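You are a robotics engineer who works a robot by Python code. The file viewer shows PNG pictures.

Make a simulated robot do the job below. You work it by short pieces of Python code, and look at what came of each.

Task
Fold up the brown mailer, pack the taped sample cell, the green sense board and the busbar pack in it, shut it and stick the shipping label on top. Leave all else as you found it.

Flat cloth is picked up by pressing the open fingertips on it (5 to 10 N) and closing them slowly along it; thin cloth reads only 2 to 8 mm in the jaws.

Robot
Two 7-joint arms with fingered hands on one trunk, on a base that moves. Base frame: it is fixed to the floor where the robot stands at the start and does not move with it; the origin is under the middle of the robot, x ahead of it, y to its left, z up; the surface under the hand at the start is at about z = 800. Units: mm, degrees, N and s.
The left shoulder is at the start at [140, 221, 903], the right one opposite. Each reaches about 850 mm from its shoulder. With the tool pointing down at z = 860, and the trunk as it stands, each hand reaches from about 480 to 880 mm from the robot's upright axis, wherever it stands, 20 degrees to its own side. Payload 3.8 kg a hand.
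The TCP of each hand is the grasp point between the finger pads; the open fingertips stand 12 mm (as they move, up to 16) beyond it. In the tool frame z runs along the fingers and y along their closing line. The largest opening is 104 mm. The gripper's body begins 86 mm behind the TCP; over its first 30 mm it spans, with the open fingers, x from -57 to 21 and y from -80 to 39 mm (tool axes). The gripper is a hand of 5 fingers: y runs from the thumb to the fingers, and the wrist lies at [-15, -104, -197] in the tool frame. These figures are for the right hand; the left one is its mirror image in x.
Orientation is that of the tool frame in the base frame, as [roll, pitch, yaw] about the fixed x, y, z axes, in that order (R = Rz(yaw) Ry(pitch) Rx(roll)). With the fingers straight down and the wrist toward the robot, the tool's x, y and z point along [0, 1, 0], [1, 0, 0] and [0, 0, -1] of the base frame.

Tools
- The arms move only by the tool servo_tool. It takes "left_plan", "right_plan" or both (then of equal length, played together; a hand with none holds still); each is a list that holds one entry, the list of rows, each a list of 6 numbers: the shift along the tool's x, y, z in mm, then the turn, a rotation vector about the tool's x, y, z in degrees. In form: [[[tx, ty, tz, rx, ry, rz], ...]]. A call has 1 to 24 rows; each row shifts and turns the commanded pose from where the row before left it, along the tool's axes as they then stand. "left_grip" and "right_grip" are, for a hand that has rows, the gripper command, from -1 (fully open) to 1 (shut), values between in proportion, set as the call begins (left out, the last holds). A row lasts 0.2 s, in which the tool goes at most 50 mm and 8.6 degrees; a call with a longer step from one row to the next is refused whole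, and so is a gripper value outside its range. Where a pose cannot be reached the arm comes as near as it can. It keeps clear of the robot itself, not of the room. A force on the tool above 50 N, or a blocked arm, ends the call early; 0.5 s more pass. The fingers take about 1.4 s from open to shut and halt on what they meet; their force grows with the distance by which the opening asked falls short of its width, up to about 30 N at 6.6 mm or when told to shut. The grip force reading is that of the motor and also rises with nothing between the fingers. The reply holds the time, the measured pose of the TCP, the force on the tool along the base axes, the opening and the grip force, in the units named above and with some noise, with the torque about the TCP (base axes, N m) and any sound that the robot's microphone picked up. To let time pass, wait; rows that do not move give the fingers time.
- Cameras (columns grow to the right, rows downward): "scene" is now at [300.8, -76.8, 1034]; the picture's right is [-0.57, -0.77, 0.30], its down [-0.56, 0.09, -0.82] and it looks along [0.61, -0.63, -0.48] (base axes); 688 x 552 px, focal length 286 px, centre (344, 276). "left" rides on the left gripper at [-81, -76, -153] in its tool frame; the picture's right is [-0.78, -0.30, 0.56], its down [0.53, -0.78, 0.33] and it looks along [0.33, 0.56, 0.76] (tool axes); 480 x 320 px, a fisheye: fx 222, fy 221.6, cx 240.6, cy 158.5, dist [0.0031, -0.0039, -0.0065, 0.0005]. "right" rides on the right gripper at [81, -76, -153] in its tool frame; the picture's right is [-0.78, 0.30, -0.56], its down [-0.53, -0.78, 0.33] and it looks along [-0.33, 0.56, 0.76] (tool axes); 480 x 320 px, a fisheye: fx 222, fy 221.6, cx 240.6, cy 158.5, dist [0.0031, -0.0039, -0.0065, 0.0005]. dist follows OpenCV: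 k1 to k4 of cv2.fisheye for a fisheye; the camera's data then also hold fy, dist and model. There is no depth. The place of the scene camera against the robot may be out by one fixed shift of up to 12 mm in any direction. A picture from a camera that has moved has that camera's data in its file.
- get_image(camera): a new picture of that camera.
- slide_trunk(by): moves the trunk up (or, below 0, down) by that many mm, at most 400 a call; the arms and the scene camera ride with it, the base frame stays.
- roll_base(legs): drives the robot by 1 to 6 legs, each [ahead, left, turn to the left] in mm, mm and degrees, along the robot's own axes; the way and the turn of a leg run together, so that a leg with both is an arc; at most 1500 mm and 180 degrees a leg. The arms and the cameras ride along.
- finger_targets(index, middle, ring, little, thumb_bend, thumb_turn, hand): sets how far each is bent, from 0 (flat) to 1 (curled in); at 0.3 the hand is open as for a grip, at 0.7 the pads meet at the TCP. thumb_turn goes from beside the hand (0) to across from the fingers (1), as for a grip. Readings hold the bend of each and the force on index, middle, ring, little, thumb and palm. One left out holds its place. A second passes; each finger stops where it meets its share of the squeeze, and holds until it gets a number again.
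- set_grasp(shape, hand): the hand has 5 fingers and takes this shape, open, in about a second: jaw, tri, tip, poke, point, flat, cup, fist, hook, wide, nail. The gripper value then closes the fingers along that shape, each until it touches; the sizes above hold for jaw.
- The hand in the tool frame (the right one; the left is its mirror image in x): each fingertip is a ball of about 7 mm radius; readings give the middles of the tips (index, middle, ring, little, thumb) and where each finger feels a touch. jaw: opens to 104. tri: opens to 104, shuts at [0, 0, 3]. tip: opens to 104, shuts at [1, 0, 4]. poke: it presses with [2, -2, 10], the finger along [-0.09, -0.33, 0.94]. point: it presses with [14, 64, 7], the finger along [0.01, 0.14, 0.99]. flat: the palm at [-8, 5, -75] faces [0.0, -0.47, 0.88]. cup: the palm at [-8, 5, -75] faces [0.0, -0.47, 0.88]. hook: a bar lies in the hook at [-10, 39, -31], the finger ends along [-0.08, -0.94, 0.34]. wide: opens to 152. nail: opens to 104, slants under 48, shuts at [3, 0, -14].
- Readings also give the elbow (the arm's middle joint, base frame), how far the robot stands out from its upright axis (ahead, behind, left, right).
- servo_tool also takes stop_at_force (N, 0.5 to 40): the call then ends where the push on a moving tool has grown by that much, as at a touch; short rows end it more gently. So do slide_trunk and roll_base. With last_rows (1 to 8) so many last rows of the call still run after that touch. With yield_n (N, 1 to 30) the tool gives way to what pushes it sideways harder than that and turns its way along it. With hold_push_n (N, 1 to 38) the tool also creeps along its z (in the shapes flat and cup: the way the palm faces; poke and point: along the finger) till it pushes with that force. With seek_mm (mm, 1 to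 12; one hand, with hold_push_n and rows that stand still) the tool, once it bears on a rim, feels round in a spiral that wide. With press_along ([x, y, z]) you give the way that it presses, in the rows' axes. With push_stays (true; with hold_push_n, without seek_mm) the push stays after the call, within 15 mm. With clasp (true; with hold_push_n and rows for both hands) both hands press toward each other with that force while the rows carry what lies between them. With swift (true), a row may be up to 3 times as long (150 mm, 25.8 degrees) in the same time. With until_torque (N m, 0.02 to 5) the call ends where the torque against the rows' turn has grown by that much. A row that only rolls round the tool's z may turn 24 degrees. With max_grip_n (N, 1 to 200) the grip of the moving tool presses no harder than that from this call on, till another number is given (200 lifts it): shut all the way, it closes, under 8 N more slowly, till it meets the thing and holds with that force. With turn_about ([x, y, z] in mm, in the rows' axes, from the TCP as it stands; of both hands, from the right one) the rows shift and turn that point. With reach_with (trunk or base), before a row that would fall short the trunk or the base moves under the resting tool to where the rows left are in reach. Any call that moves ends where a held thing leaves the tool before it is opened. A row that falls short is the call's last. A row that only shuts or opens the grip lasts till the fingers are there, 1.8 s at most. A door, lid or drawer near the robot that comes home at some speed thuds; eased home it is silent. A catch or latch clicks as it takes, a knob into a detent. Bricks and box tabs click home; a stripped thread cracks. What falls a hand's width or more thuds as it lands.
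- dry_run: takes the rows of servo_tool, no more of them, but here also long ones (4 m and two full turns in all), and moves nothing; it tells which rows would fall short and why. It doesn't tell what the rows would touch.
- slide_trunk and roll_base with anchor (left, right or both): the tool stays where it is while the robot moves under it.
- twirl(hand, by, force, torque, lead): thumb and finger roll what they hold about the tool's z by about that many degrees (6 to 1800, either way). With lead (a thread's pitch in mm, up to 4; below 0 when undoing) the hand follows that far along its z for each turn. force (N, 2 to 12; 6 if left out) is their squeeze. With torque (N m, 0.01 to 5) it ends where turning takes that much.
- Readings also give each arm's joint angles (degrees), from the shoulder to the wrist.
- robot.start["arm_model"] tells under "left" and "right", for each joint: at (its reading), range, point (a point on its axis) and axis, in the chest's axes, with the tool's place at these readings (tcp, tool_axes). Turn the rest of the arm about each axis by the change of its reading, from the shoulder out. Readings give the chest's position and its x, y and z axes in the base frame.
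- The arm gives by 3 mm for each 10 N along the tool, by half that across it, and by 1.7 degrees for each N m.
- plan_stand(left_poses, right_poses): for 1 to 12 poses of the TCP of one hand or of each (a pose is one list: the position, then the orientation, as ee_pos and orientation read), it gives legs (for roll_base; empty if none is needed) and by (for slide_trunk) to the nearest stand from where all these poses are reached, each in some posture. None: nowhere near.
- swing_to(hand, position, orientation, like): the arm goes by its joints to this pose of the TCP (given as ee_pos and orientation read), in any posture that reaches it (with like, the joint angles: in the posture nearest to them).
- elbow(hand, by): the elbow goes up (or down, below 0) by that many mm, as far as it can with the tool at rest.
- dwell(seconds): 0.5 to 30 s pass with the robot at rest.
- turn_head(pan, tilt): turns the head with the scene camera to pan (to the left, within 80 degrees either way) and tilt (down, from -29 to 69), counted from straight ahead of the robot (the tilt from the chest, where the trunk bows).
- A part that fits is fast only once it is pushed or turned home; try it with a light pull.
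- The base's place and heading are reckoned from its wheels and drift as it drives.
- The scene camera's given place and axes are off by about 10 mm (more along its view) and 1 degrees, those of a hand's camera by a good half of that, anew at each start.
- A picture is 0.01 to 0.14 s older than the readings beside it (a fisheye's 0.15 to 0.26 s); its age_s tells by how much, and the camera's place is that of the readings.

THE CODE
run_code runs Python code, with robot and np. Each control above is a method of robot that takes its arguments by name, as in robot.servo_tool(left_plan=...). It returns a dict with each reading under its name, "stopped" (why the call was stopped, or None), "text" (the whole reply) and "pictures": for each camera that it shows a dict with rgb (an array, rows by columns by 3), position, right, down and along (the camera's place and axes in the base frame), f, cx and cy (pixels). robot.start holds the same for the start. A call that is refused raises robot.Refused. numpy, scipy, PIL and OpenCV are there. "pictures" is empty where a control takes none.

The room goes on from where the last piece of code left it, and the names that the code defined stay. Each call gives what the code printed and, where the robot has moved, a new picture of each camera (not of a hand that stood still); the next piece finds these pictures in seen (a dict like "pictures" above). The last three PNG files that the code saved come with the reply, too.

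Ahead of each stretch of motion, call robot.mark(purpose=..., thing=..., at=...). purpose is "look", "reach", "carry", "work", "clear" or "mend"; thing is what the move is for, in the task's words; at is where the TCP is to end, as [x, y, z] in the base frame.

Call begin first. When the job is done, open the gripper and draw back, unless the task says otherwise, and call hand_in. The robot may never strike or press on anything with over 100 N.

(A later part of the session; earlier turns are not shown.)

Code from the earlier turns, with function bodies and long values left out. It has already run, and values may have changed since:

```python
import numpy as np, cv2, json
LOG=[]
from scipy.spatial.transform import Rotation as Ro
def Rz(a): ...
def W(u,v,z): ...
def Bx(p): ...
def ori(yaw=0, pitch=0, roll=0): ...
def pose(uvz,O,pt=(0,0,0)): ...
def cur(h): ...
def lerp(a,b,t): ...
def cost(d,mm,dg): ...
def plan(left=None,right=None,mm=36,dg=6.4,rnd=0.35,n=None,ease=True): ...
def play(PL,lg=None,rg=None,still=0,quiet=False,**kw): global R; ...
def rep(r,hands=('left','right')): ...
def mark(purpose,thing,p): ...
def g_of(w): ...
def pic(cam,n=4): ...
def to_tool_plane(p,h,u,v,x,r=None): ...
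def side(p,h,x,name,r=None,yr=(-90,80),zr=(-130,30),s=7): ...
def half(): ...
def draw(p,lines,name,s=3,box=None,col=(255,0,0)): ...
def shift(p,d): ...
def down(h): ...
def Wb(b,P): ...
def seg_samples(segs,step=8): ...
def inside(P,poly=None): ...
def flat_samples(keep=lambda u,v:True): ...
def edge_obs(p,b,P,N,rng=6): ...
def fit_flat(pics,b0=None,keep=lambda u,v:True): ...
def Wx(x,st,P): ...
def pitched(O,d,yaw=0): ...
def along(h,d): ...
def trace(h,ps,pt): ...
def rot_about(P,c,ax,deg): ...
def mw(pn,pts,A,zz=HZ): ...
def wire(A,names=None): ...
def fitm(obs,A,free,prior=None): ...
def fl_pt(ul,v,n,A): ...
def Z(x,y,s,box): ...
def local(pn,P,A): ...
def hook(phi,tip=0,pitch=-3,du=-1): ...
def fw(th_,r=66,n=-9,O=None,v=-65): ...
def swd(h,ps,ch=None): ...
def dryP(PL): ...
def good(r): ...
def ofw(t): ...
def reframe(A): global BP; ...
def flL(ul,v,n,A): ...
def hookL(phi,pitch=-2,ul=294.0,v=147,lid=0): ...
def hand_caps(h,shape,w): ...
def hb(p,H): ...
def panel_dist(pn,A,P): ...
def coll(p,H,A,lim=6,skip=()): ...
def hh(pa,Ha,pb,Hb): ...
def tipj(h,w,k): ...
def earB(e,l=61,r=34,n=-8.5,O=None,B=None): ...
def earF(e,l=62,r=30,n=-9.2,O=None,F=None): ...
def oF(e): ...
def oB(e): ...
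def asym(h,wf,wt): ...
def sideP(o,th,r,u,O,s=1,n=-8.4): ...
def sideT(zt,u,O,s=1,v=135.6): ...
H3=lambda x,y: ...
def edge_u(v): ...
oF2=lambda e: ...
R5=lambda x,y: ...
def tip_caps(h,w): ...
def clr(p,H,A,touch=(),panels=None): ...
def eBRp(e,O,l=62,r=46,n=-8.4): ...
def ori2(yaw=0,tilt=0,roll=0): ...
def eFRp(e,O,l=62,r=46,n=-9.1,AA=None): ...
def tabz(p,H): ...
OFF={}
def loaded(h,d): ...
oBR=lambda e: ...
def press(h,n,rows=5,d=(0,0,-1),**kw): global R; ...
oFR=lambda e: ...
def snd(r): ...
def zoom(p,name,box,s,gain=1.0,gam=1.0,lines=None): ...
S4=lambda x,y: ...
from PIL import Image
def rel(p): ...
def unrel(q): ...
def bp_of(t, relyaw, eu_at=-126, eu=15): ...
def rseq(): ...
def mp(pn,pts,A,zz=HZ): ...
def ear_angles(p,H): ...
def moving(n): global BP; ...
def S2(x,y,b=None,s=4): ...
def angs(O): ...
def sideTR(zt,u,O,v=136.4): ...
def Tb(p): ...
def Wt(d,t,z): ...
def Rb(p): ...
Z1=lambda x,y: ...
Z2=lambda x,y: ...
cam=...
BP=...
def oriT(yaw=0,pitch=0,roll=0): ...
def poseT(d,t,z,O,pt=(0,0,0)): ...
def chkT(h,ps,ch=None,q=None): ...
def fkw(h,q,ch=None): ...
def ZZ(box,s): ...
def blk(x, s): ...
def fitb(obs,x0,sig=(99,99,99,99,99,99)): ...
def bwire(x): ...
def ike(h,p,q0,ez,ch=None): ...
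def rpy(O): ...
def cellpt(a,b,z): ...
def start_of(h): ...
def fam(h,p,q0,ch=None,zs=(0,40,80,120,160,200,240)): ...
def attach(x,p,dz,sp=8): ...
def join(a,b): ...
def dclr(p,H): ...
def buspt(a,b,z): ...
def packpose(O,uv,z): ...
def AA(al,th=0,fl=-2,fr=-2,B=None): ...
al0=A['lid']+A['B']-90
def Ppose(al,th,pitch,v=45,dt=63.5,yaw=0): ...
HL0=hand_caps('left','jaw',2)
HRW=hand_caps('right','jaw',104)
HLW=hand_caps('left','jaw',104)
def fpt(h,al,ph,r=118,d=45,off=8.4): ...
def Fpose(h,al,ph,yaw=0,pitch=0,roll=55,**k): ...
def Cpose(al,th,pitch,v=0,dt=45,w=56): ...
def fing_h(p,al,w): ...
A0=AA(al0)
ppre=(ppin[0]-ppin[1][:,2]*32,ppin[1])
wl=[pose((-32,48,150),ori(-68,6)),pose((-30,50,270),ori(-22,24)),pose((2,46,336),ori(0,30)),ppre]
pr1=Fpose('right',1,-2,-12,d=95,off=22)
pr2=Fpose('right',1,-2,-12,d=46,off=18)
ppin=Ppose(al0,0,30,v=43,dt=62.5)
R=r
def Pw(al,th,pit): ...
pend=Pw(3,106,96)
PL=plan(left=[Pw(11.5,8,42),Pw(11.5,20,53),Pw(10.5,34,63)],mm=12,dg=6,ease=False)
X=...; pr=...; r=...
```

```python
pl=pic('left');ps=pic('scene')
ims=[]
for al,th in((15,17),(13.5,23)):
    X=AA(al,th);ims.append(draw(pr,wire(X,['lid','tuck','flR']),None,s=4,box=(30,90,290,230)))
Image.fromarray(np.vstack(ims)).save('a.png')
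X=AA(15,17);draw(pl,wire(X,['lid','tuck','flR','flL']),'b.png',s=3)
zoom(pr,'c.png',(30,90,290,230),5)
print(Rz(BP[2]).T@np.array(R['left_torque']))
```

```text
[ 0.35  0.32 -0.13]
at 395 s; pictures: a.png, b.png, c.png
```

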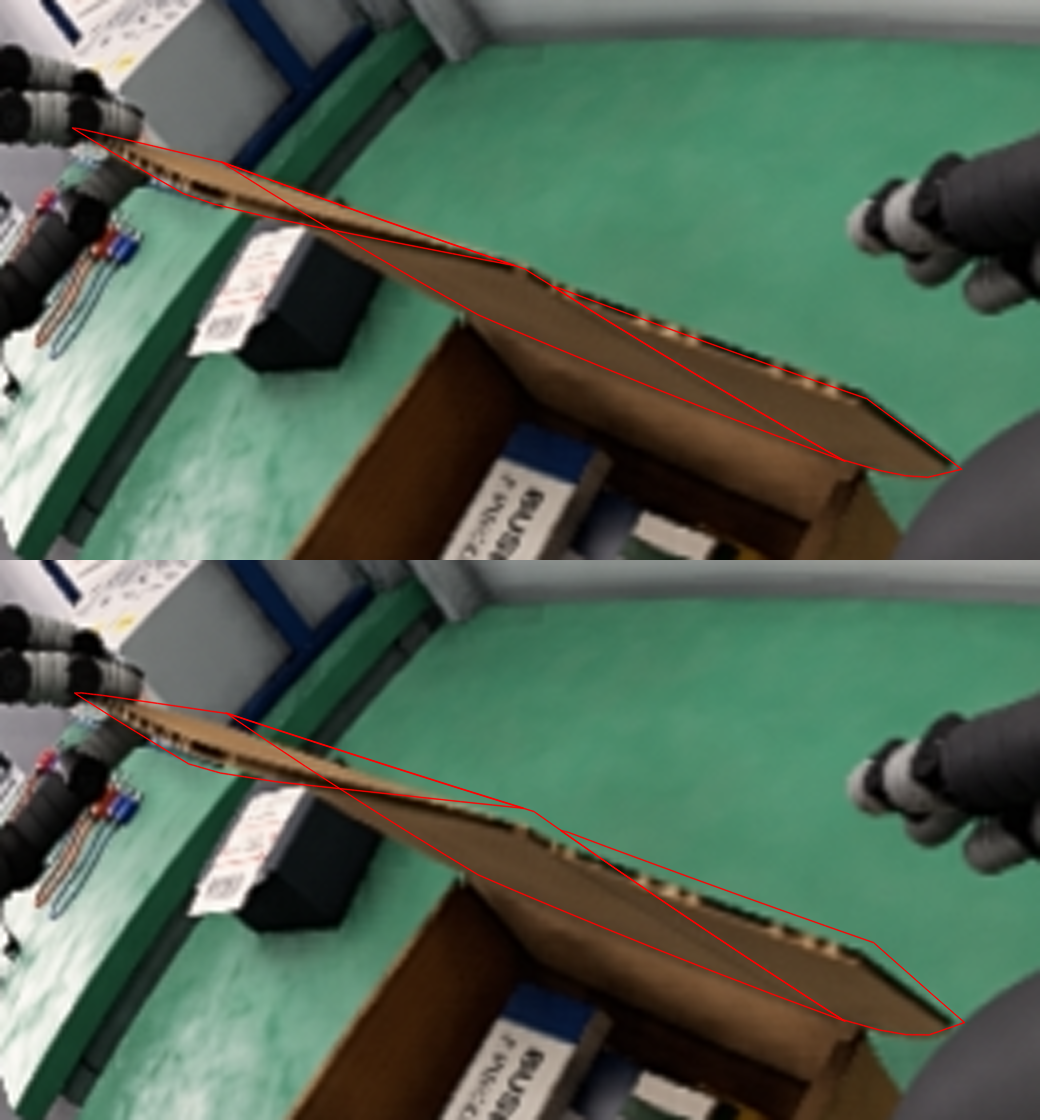

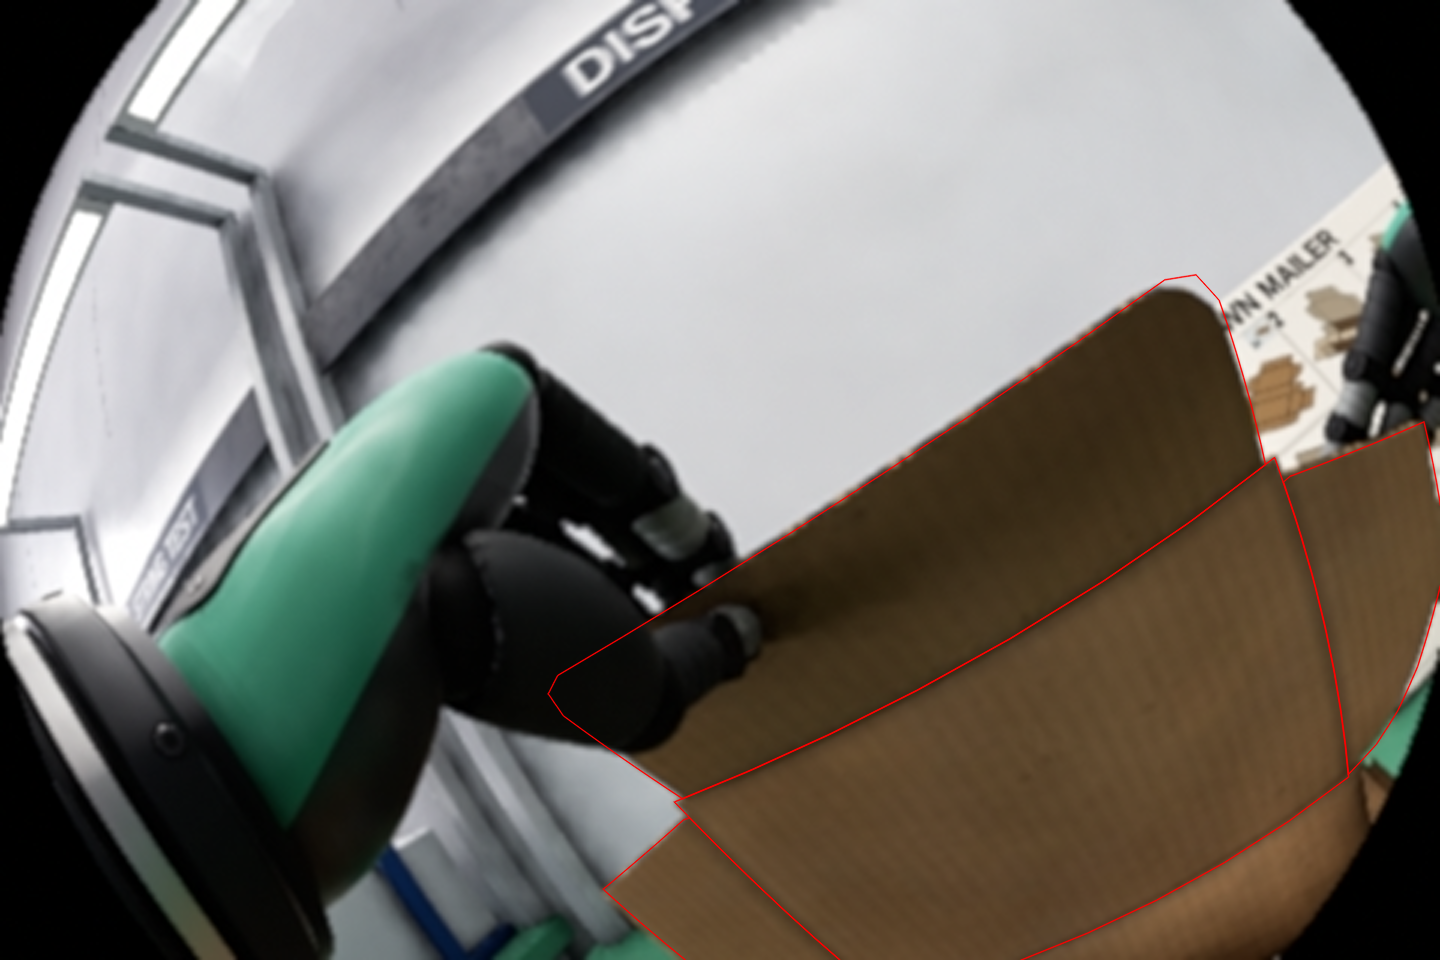

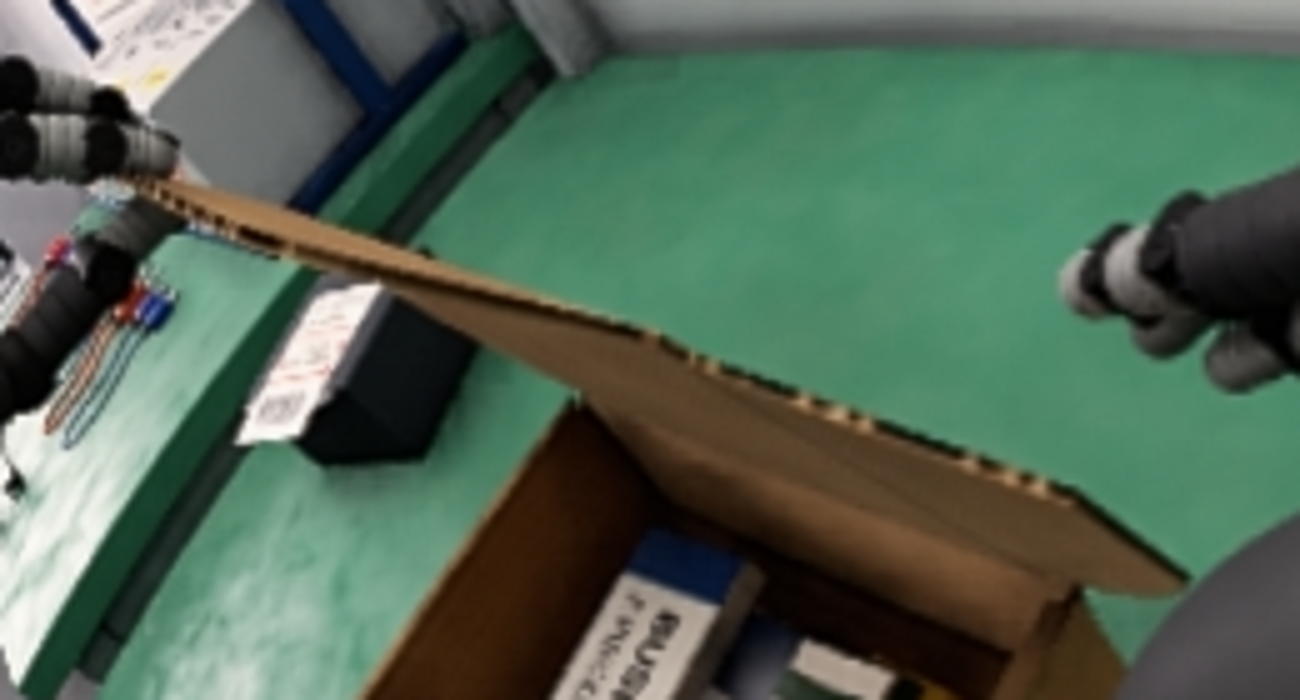

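```python
def cmd_est(h):
    p=cur(h);F=p[1].T@np.array(R[h+'_contact_force']);T=np.array(R[h+'_torque'])
    return (p[0]-p[1]@(F*np.array([.15,.15,.3])),Ro.from_rotvec(-np.radians(1.7)*T).as_matrix()@p[1])
OFF['left']=(R,cmd_est('left'))
PL=plan(left=[Pw(11,40,70),Pw(8,60,80),Pw(6,75,86)],mm=11,dg=5,ease=False)
print([Bx(p[0]).round().tolist() for p in PL['left']])
if dryP(PL):
    r=play(PL,still=2)
    pr=pic('right');X=AA(6,75);draw(pr,wire(X,['lid','tuck','flL','flR','B','F']),'b.png',s=3)
    print(Rz(BP[2]).T@np.array(R['left_torque']))
```

```text
[[12.0, 43.0, 282.0], [10.0, 44.0, 275.0], [10.0, 44.0, 269.0], [10.0, 44.0, 262.0], [11.0, 44.0, 252.0]]
5 rows; every row is in reach
left shoulder-wrist 352 419; 
left err [1.5 0.3]; 
t 396.4 stopped: None
left uvz [  9.9  44.3 253.4] F [-2.2 -2.   5.3] T [0.16, -0.07, -0.02] w 0.1 ff [10.2, 5.2, 5.8, 0.5, 17.0, 0.0] q [27, 31, -66, 107, -91, -72, 104] elb [-339.  354.  199.]
   index [ 14.7  39.6 257.4] mid [ 13.4  54.1 257. ] thumb [ 11.5  43.  245.3]
  * left_mean force [-2.79, -1.09, 5.14]
  * left_touch [[-4.3, 0.1, 3.2], [9.6, -0.3, 3.0], [27.0, -1.0, -0.6], [41.5, 0.7, -9.2], [-1.7, -2.7, 2.6]]
  * right_mean force [0.04, 0.22, 0.09]
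  * left joints allow a turn about the tool's z of [290.0, -120.0]
  * stops so far 1, the hardest at 56 N
[ 0.17 -0.04 -0.02]
at 396 s; pictures: scene, left, b.png
```

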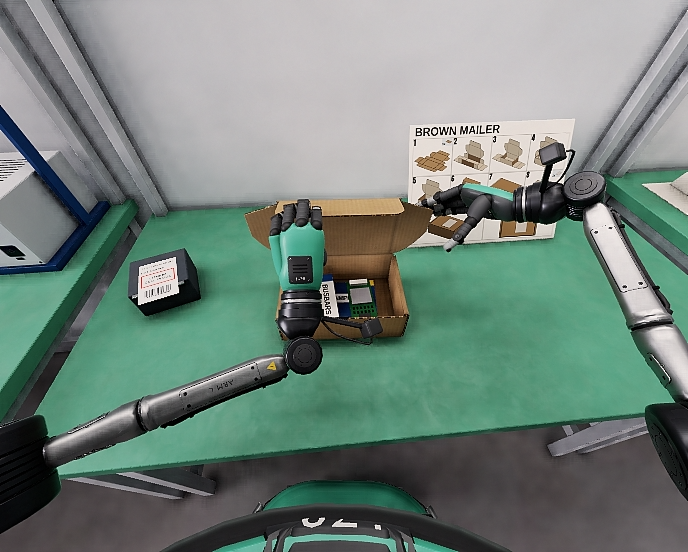

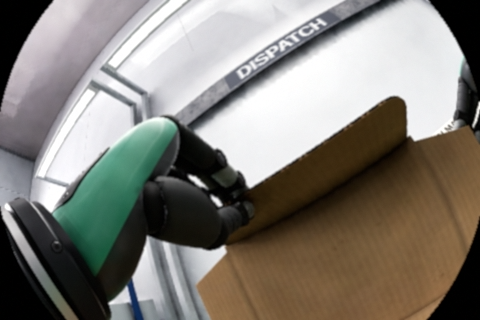

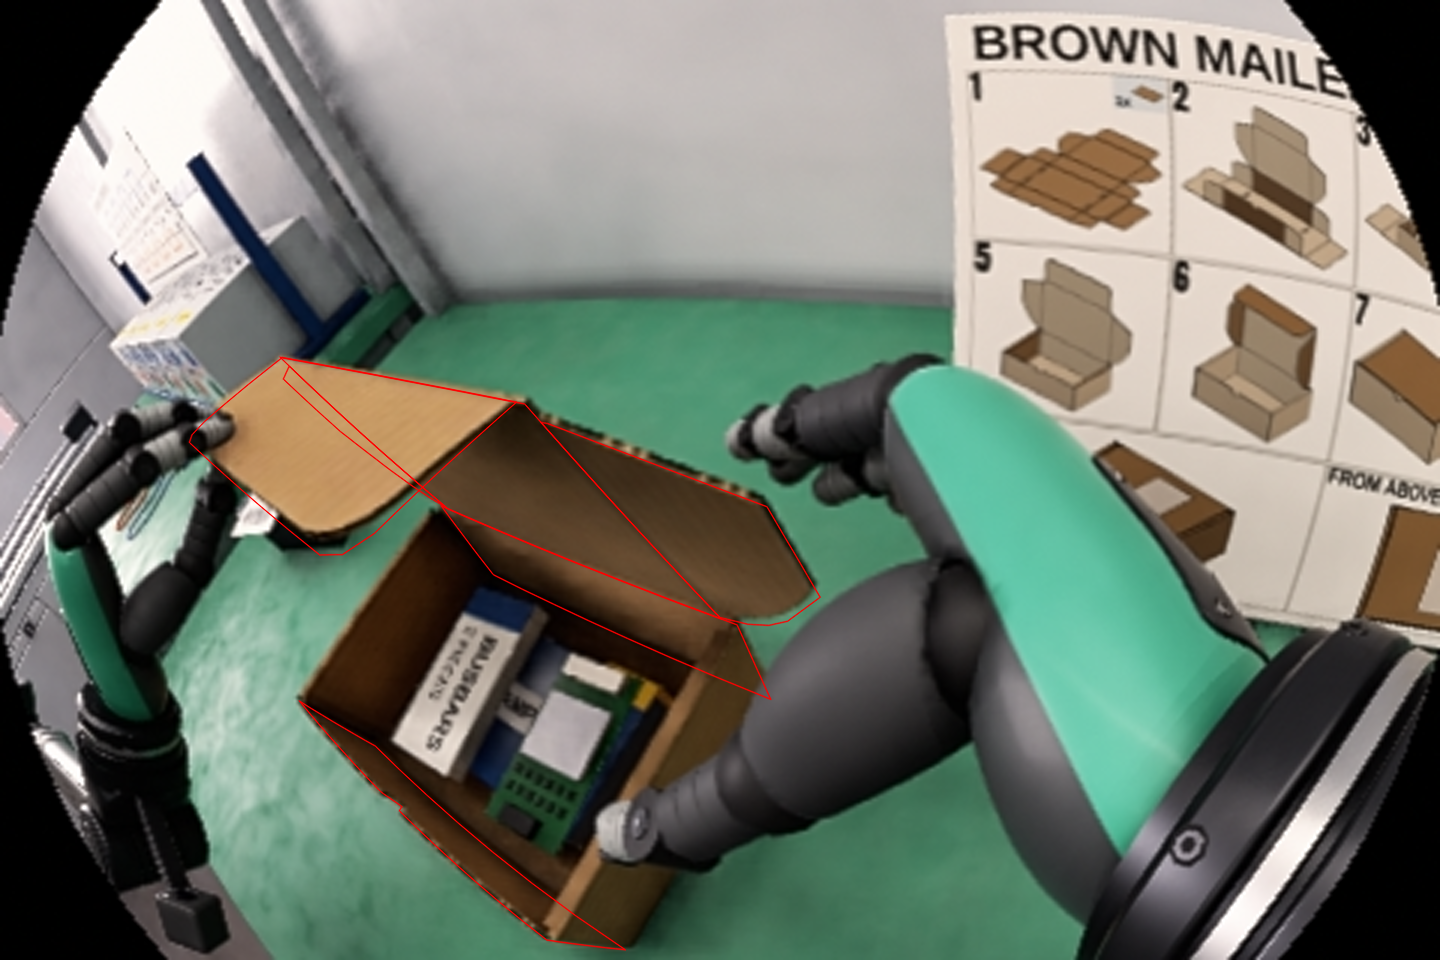

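```python
OFF['left']=(R,cmd_est('left'))
PL=plan(left=[Pw(6,92,92),Pw(6,110,96)],mm=10,dg=5,ease=False)
print([Bx(p[0]).round().tolist() for p in PL['left']],coll(PL['left'][-1],HL0,AA(6,110),lim=12,skip=('tuck',)))
if dryP(PL):
    r=play(PL,still=2)
    pr=pic('right');X=AA(6,108);draw(pr,wire(X,['lid','tuck','flL','flR','B','F']),'b.png',s=3)
    print(Rz(BP[2]).T@np.array(R['left_torque']),Rz(BP[2]).T@np.array(R['left_mean force']))
```

```text
[[11.0, 44.0, 243.0], [11.0, 44.0, 234.0], [13.0, 44.0, 225.0], [16.0, 44.0, 216.0]] 
4 rows; every row is in reach
left shoulder-wrist 433 480; 
left err [1.4 0.4]; 
t 397.7 stopped: None
left uvz [ 14.5  43.7 216.8] F [-0.7 -1.1  5. ] T [0.14, -0.16, 0.08] w 0.2 ff [11.1, 7.3, 4.1, 0.0, 17.8, 0.1] q [29, 27, -70, 90, -105, -80, 119] elb [-331.  331.  193.]
   index [ 16.5  39.8 220.1] mid [ 17.3  53.5 221. ] thumb [ 17.7  42.5 207.4]
  * left_mean force [-2.21, -1.28, 4.79]
  * left_touch [[-3.7, -1.2, 4.1], [10.9, -0.2, 4.6], [26.8, -2.5, 1.1], None, [-0.5, -5.1, -0.7]]
  * right_mean force [0.12, 0.27, -0.07]
  * left joints allow a turn about the tool's z of [270.0, -80.0]
  * stops so far 1, the hardest at 56 N
[ 0.17 -0.13  0.08] [-1.9  -1.71  4.79]
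at 398 s; pictures: scene, left, b.png
```

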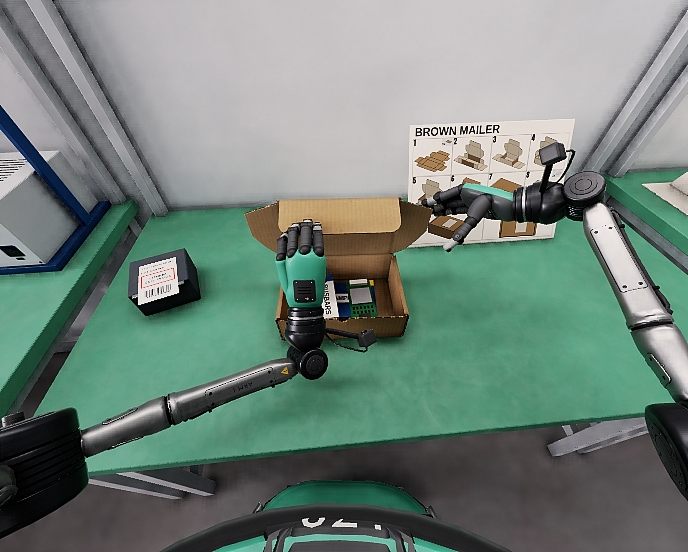

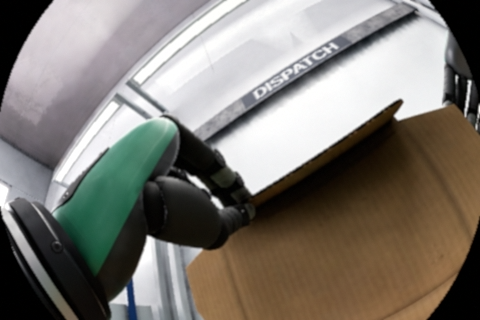

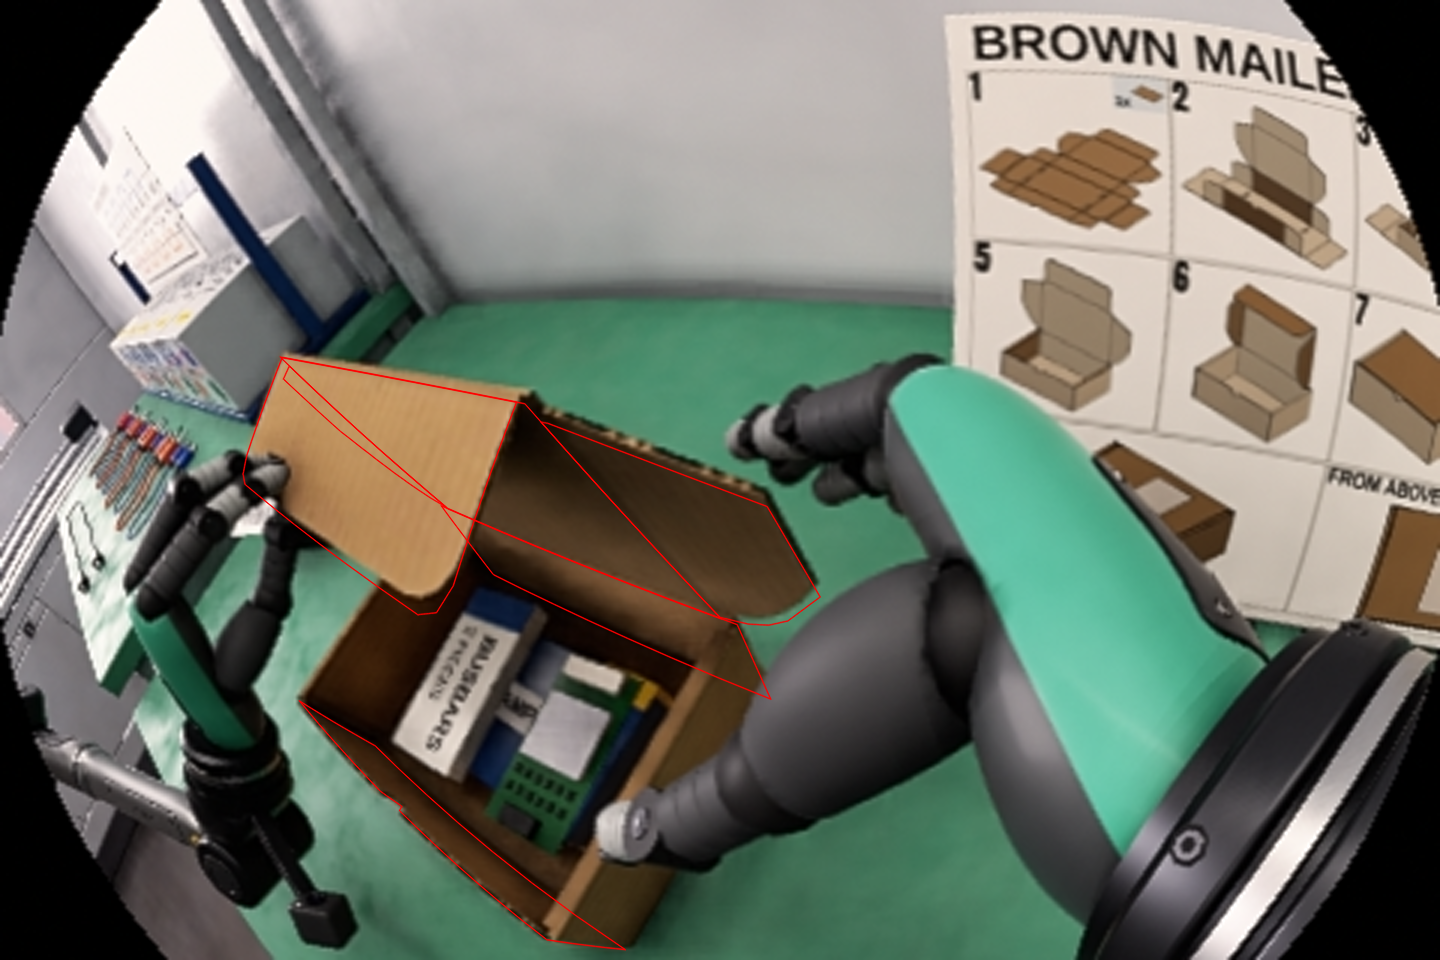

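```python
seq=[(-2,55,-12),(20,52,-6),(45,47,0),(70,42,5),(96,38,10)]
wr=[Fpose('right',5,f,y,d=d,r=119) for f,d,y in seq]
PL=plan(right=wr,mm=12,dg=5,rnd=.3)
pL=cur('left')
print([hh(pL,HL0,p,HRW) for p in PL['right'][::3]])
print([coll(p,HRW,AA(5,107,-2,f),lim=8) for p,(f,_,_) in zip(wr,seq)])
if dryP(PL):
    mark('work','brown mailer: fold the right flap of the lid',wr[-1])
    r=play(PL,still=2);rep(r,['left'])
    pr=pic('right');ps=pic('scene');X=AA(5,107,-2,95);draw(pr,wire(X,['lid','tuck','flL','flR','B','F']),'b.png',s=3);draw(ps,wire(X),'a.png',s=4,box=(220,150,500,360))
    print(Rz(BP[2]).T@np.array(R['right_mean force']),Rz(BP[2]).T@np.array(R['left_mean force']))
```

```text
['cam/thumbT:177', 'cam/thumbT:150', 'cam/thumbT:105', 'cam/thumbT:80']
['flR-index:-2 flR-indexT:-2 flR-middle:1 flR-middleT:-2 flR-ringT:2', 'flR-index:2 flR-indexT:-2 flR-middle:5 flR-middleT:1 flR-ringT:6', 'flR-index:5 flR-indexT:-2 flR-middleT:4', 'flR-indexT:-2 flR-middleT:7', 'flR-indexT:-1']
10 rows; every row is in reach
right shoulder-wrist 361 498; 
right err [2.  0.7]; 
t 400.6 stopped: None
right uvz [ -19.6 -115.8  188.6] F [-1.1 -3.5  0.9] T [-0.01, 0.0, -0.16] w 111.4 ff [3.0, 0.0, 0.1, 0.1, 0.0, 0.0] q [5, 29, -8, 121, 51, -54, 48] elb [-449. -353.  177.]
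   index [  39.8 -121.5  194.1] mid [  41.  -132.1  179. ] thumb [ -80.9 -103.8  188.8]
  * left_mean force [-1.64, 0.19, 4.66]
  * left_touch [[-5.3, 0.1, 4.6], [10.6, 0.8, 4.8], [26.9, -1.3, 1.3], None, [-0.3, -4.1, 0.9]]
  * right_mean force [-0.97, -2.46, 0.37]
  * right_touch [[9.5, 61.9, 6.5], None, None, None, None]
  * right joints allow a turn about the tool's z of [130.0, -200.0]
  * stops so far 1, the hardest at 56 N

t 400.6 stopped: None
left uvz [ 14.6  43.5 216.6] F [-1.1 -0.5  4.6] T [0.09, -0.14, 0.01] w 0.0 ff [9.8, 8.0, 4.1, 0.0, 17.4, 0.0] q [29, 27, -70, 90, -105, -80, 119] elb [-331.  331.  193.]
   index [ 18.7  38.5 220.7] mid [ 17.5  53.3 220.8] thumb [ 16.9  43.5 208.1]
  * left_mean force [-1.64, 0.19, 4.66]
  * left_touch [[-5.3, 0.1, 4.6], [10.6, 0.8, 4.8], [26.9, -1.3, 1.3], None, [-0.3, -4.1, 0.9]]
  * right_mean force [-0.97, -2.46, 0.37]
  * right_touch [[9.5, 61.9, 6.5], None, None, None, None]
  * right joints allow a turn about the tool's z of [130.0, -200.0]
  * stops so far 1, the hardest at 56 N
[-0.44 -2.61  0.37] [-1.64 -0.15  4.66]
at 401 s; pictures: scene, right, b.png, a.png
```

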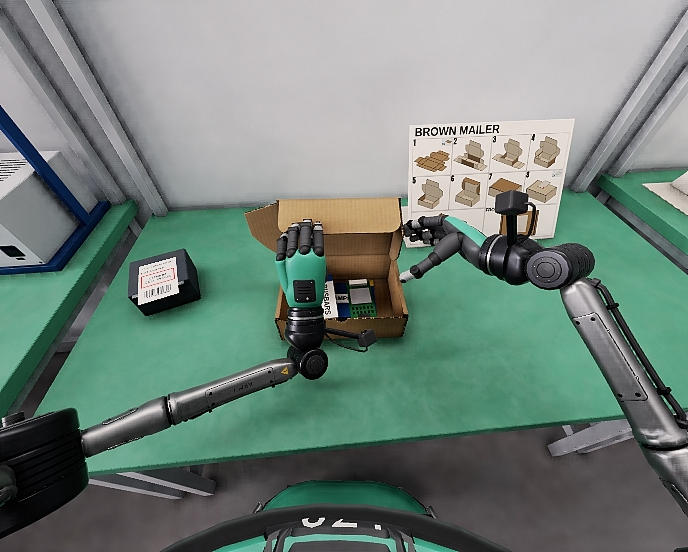

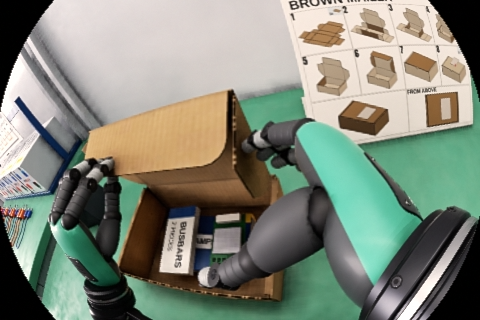

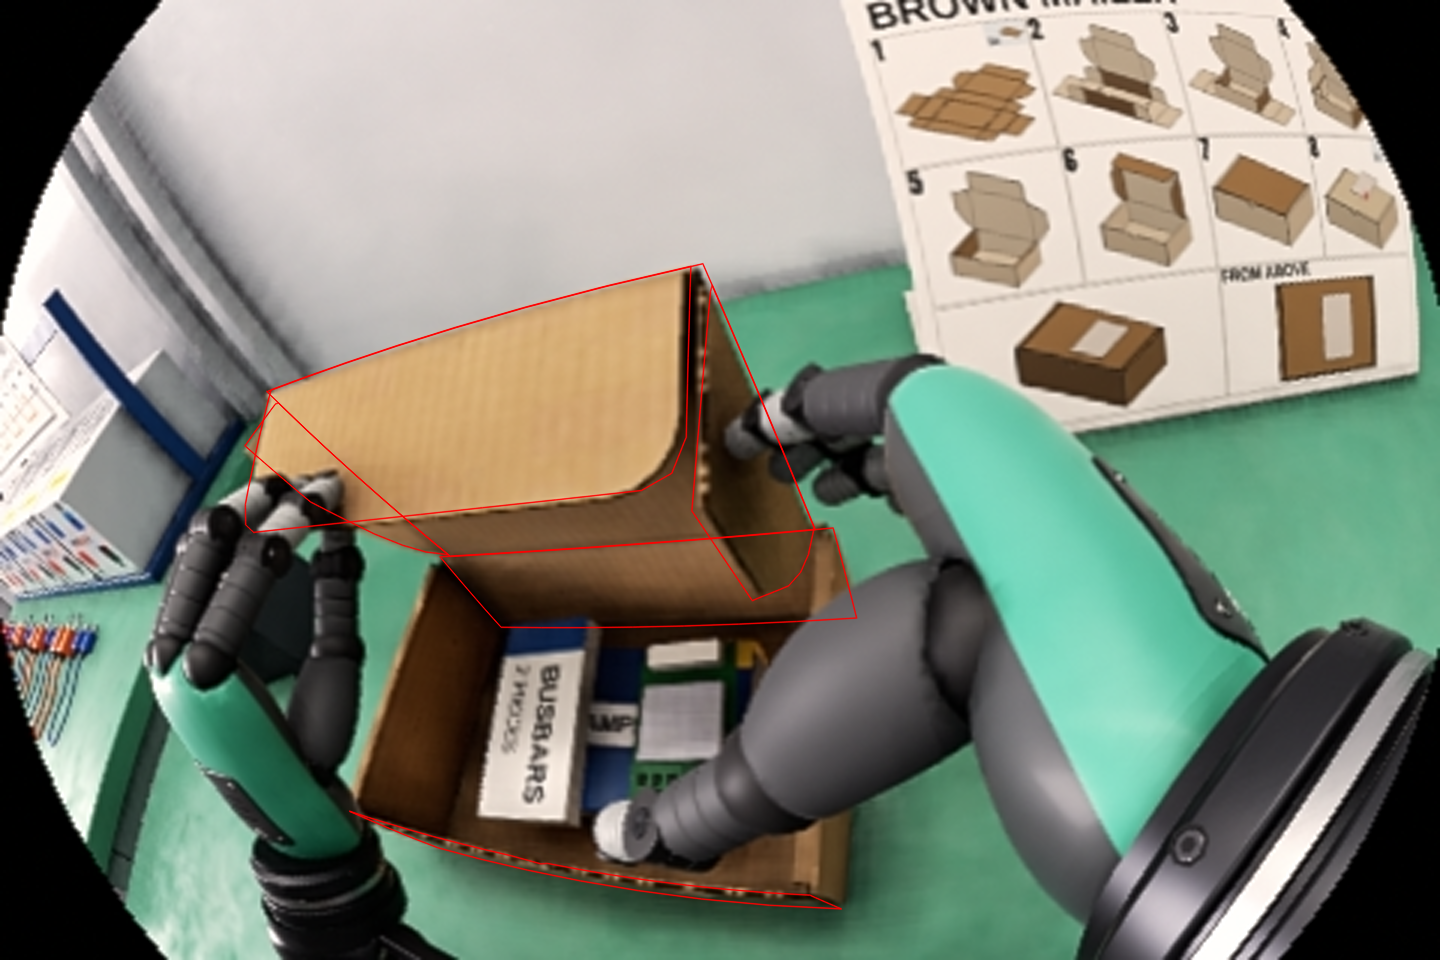

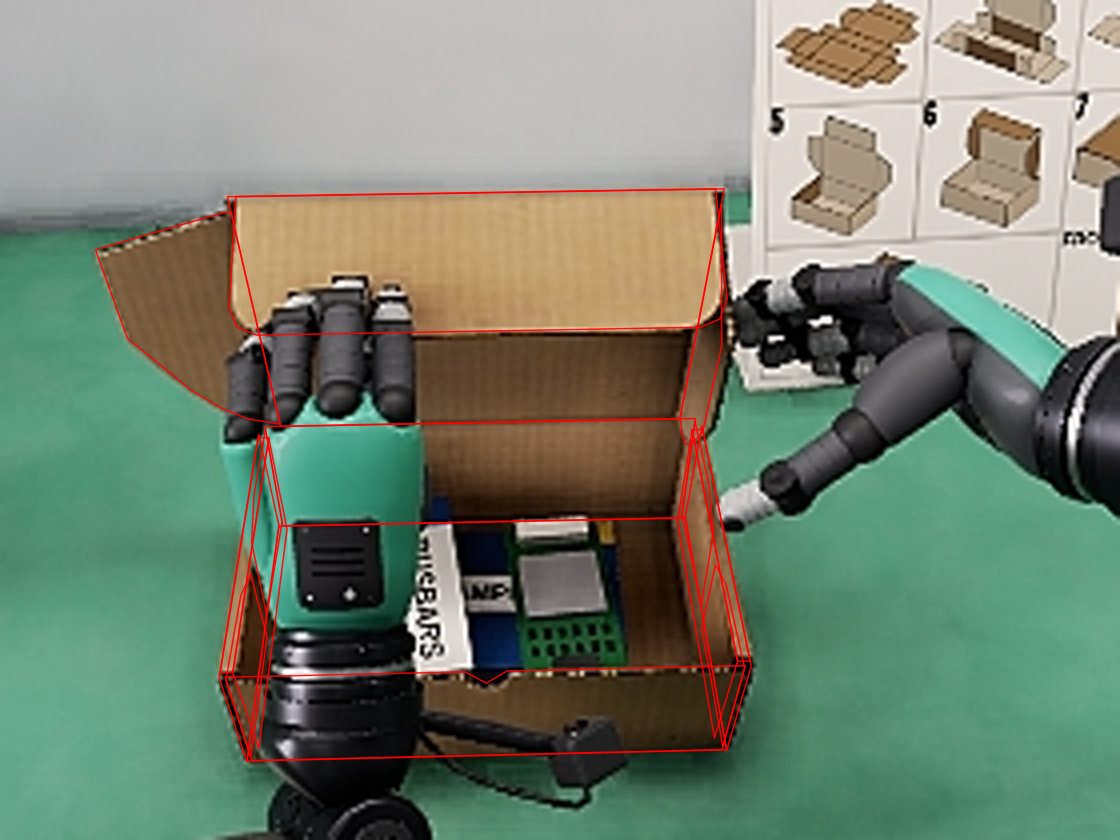

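```python
pL=cur('left');X=AA(5,50,-2,92)
w0=shift(pL,(0,0,0));w0=(pL[0]+np.array([0,0,14.]),pL[1])
pl1=Fpose('left',5,-2,-12,d=100,off=20,r=98);pl2=Fpose('left',5,-2,-12,d=58,off=13,r=94)
wa=pose((-28,62,232),ori(0,84,0));wb=lerp(wa,pl1,.55);wb=(W(-28,175,212),wb[1])
print(Bx(pl1[0]),Bx(pl2[0]))
PL=plan(left=[wa,wb,pl1,pl2],mm=34,dg=7)
for a in PL['left']: print(Bx(a[0]).round(),coll(a,HLW,X,lim=12),'| disp',dclr(a,HLW))
print(dryP(PL))
```

```text
[ 48.57 232.69 175.42] [ 40.49 190.96 170.7 ]
[ -2.  51. 223.] tuck-indexT:8 tuck-middleT:8 | disp 269
[-18.  59. 228.]  | disp 276
[-24.  69. 229.]  | disp 273
[-27.  81. 228.]  | disp 264
[-28.  95. 226.]  | disp 253
[-28. 109. 224.] tuck-indexT:12 | disp 242
[-28. 125. 221.]  | disp 229
[-28. 142. 218.]  | disp 214
[-25. 158. 214.]  | disp 197
[-20. 173. 210.]  | disp 181
[-11. 186. 204.]  | disp 166
[  1. 196. 198.]  | disp 152
[ 13. 206. 193.] flL-indexT:9 | disp 140
[ 24. 214. 187.] flL-indexT:9 | disp 129
[ 34. 221. 182.]  | disp 119
[ 42. 224. 178.]  | disp 110
[ 45. 213. 173.] flL-indexT:11 | disp 106
[ 40. 191. 171.] flL-index:5 flL-indexT:5 flL-middle:8 flL-middleT:5 flL-ringT:10 | disp 111
18 rows; every row is in reach
left shoulder-wrist 297 500; 
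True
at 401 s; pictures: scene
```

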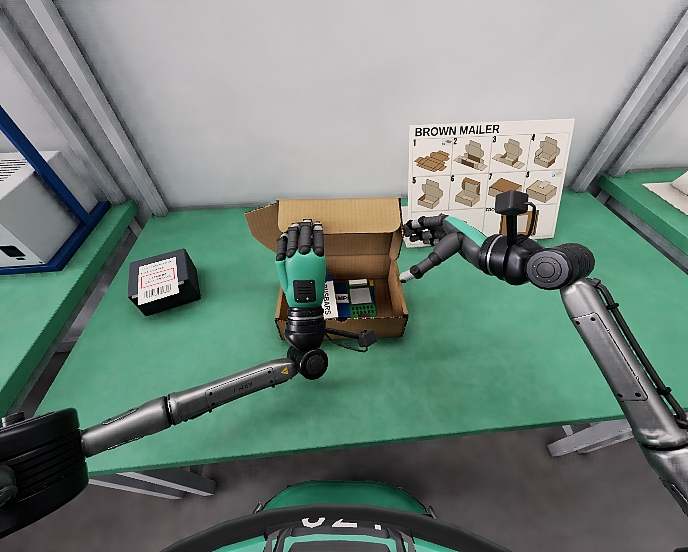

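```python
OFF['left']=(R,cmd_est('left'))
p0=start_of('left')
rows=[(p0[0]+np.array([0,0,z]),p0[1]) for z in(1.5,4,7,10)]
p1=(rows[-1][0]+Rz(BP[2])@np.array([-6,1,3.]),p0[1])
wa=pose((-30,62,232),ori(0,86,0))
rows+=[p1]+[lerp(p1,wa,t) for t in(.3,.7,1)]
mark('clear','brown mailer: tuck flap',wa)
r=play({'left':rows},lg=-1,max_grip_n=200);rep(r,['right'])
pr=pic('right');ps=pic('scene');X=AA(5,50,-2,92);draw(pr,wire(X,['lid','tuck','flL','flR','B','F']),'b.png',s=3);draw(ps,wire(X),'a.png',s=4,box=(220,150,500,360))
```

```text
left err [5.4 0.2]; 
t 403.3 stopped: None
left uvz [-26.2  64.4 229.1] F [ 0.3 -0.9 -0.6] T [0.0, -0.02, -0.02] w 97.3 ff [0.0, 0.0, 0.0, 0.0, 0.0, 0.0] q [23, 37, -69, 111, -95, -76, 107] elb [-359.  377.  203.]
   index [-18.2  59.  282.6] mid [-18.   74.8 287.4] thumb [-29.5  65.5 169. ]
  * right_touch [[9.0, 60.1, 4.9], None, None, None, None]
  * left joints allow a turn about the tool's z of [280.0, -120.0]
  * stops so far 1, the hardest at 56 N

t 403.3 stopped: None
right uvz [ -18.8 -114.5  189.1] F [-0.9 -2.4 -0.5] T [0.01, -0.02, -0.12] w 111.9 ff [2.4, 0.1, 0.0, 0.1, 0.0, 0.0] q [5, 29, -8, 120, 51, -54, 48] elb [-449. -353.  177.]
   index [  42.5 -121.4  193.1] mid [  41.8 -130.7  179.3] thumb [ -80.  -102.6  189.5]
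  * right_touch [[9.0, 60.1, 4.9], None, None, None, None]
  * left joints allow a turn about the tool's z of [280.0, -120.0]
  * stops so far 1, the hardest at 56 N
at 404 s; pictures: scene, left, b.png, a.png
```

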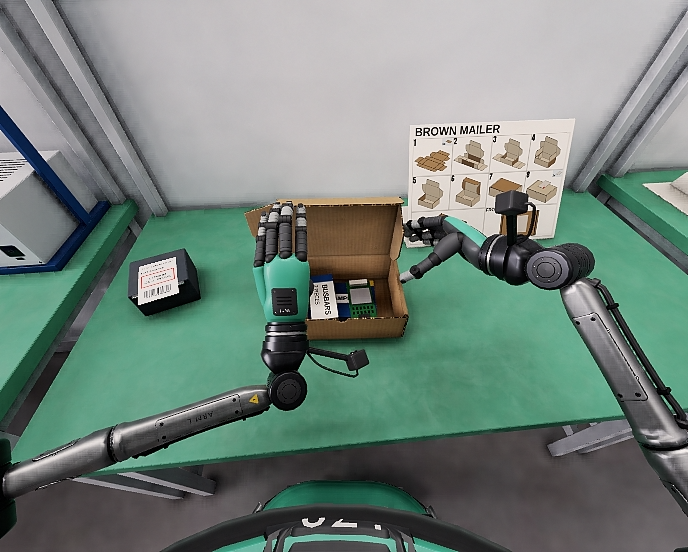

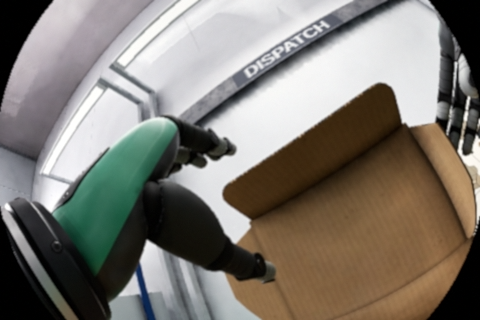

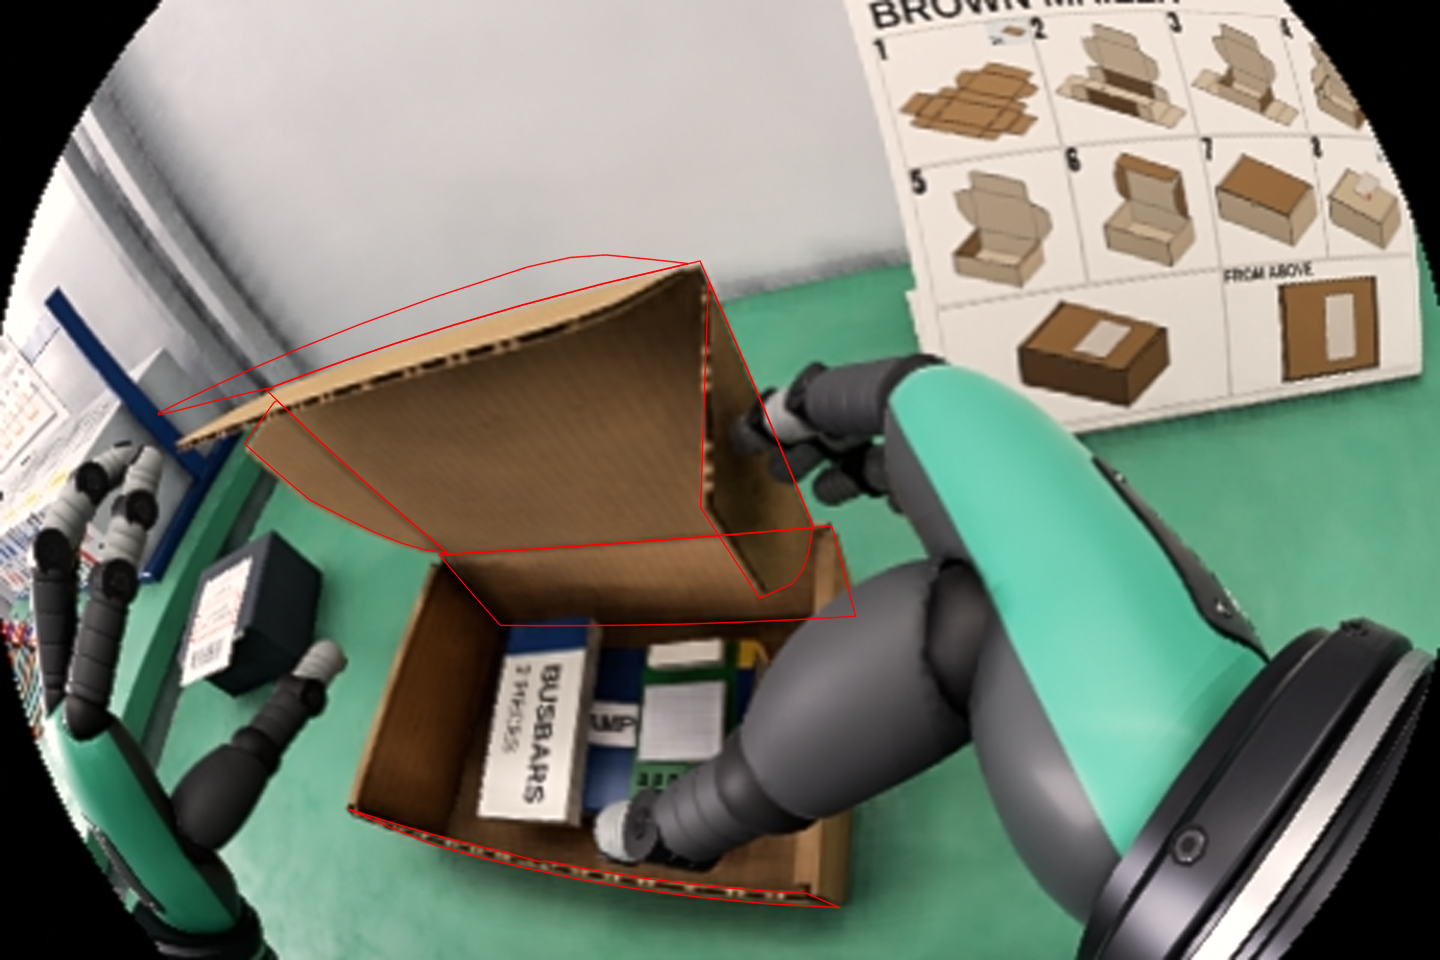

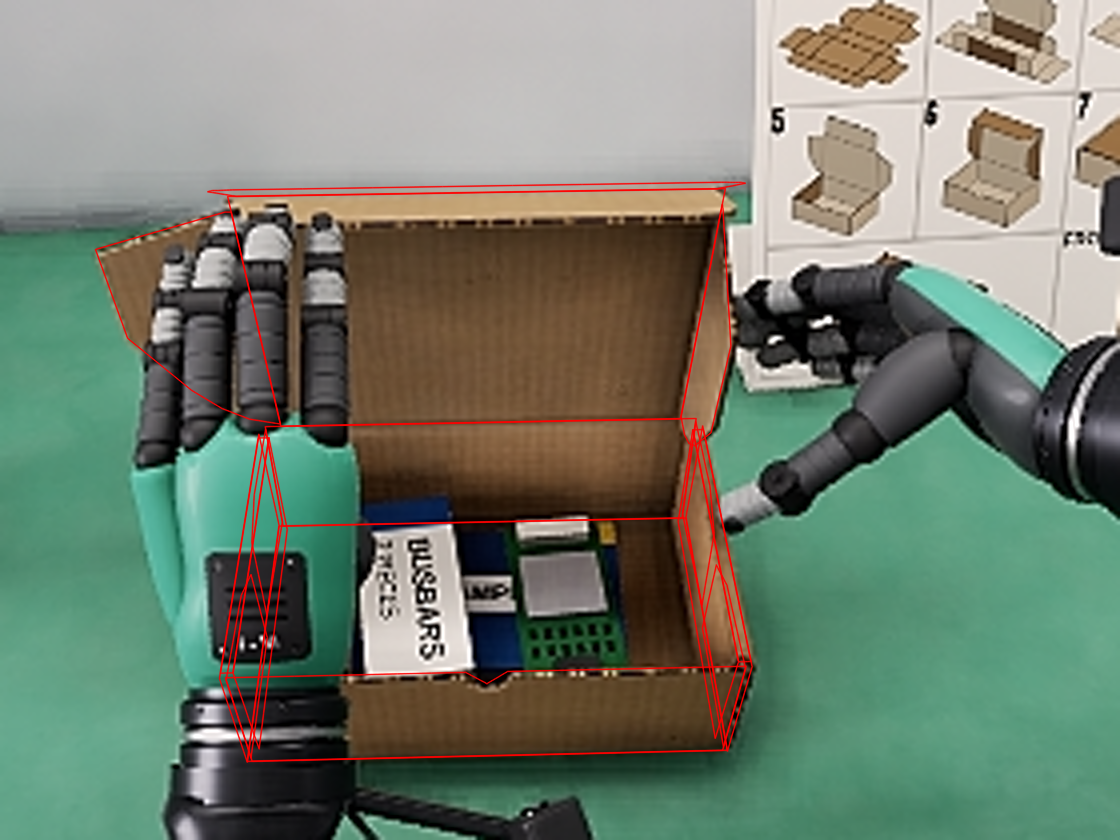

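```python
g=robot.get_image('left');print([k for k in g.keys()])
cam=g['pictures']['left'];
if 'left_ee_pos' in g: print(Bx(g['left_ee_pos']).round(1))
# TCP from the camera pose
Rc=np.array([cam['right'],cam['down'],cam['along']]).T;Tt=np.array([[-0.78,-0.30,0.56],[0.53,-0.78,0.33],[0.33,0.56,0.76]]).T
pL=cur('left');print(Bx(np.array(cam['position'])-pL[1]@np.array([-81,-76,-153.])).round(1))
X=AA(5,62,-2,92)
wb=(W(-32,175,210),lerp(wa,pl1,.55)[1])
pl1=Fpose('left',5,-2,-12,d=104,off=22,r=98);pl2=Fpose('left',5,-2,-12,d=58,off=13,r=94)
PL=plan(left=[wb,pl1,pl2],mm=34,dg=7)
for a in PL['left']: print(Bx(a[0]).round(),coll(a,HLW,X,lim=12))
```

```text
Traceback (most recent call last):
  File "code196", line 2, in <module>
    g=robot.get_image('left');print([k for k in g.keys()])
TypeError: Robot.__getattr__.<locals>.call() takes 0 positional arguments but 1 was given
at 404 s; pictures: none, as the robot has not moved
```

```python
g=robot.get_image(camera='left');print([k for k in g.keys()])
cam=g['pictures']['left'];
if 'left_ee_pos' in g: print(Bx(g['left_ee_pos']).round(1))
pL=cur('left');print(Bx(np.array(cam['position'])-pL[1]@np.array([-81,-76,-153.])).round(1))
X=AA(5,62,-2,92)
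wb=(W(-32,175,210),lerp(wa,pl1,.55)[1])
pl1=Fpose('left',5,-2,-12,d=104,off=22,r=98);pl2=Fpose('left',5,-2,-12,d=58,off=13,r=94)
PL=plan(left=[wb,pl1,pl2],mm=34,dg=7)
for a in PL['left']: print(Bx(a[0]).round(),coll(a,HLW,X,lim=12))
```

```text
['stopped', 'text', 'taken', 'pictures']
[-27.8  63.5 229.2]
[-27.  74. 227.] 
[-27.  84. 226.] 
[-28.  95. 224.] tuck-middleT:12
[-28. 108. 222.] tuck-indexT:8
[-29. 122. 219.] tuck-indexT:10
[-30. 137. 216.] 
[-29. 153. 213.] 
[-25. 169. 209.] 
[-17. 183. 204.] 
[ -4. 196. 198.] 
[ 10. 206. 193.] flL-indexT:12
[ 23. 216. 187.] flL-indexT:11
[ 34. 224. 182.] 
[ 44. 227. 178.] 
[ 46. 214. 173.] 
[ 40. 191. 171.] flL-index:5 flL-indexT:5 flL-middle:8 flL-middleT:5 flL-ringT:10
at 406 s; pictures: none, as the robot has not moved
```

```python
OFF['left']=(R,(W(-27.8,63.3,229.8),cur('left')[1]))
wb=(W(-36,175,208),lerp(wa,pl1,.55)[1])
PL=plan(left=[wb,pl1,pl2],mm=34,dg=7)
if dryP(PL):
    mark('reach','brown mailer: left flap of the lid',pl2)
    r=play(PL,still=1);rep(r,['right'])
    pl=pic('left');draw(pl,wire(X,['lid','tuck','flL','flR','B','F']),'b.png',s=3)
```

```text
16 rows; every row is in reach
left shoulder-wrist 295 500; 
Traceback (most recent call last):
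  File "code198", line 7, in <module>
    r=play(PL,still=1);rep(r,['right'])
  File "code8", line 79, in play
    r=robot.servo_tool(**a);R=r;LOG.append(r)
Refused: row 7 steps farther than a row can; nothing moved
at 408 s; pictures: scene
```

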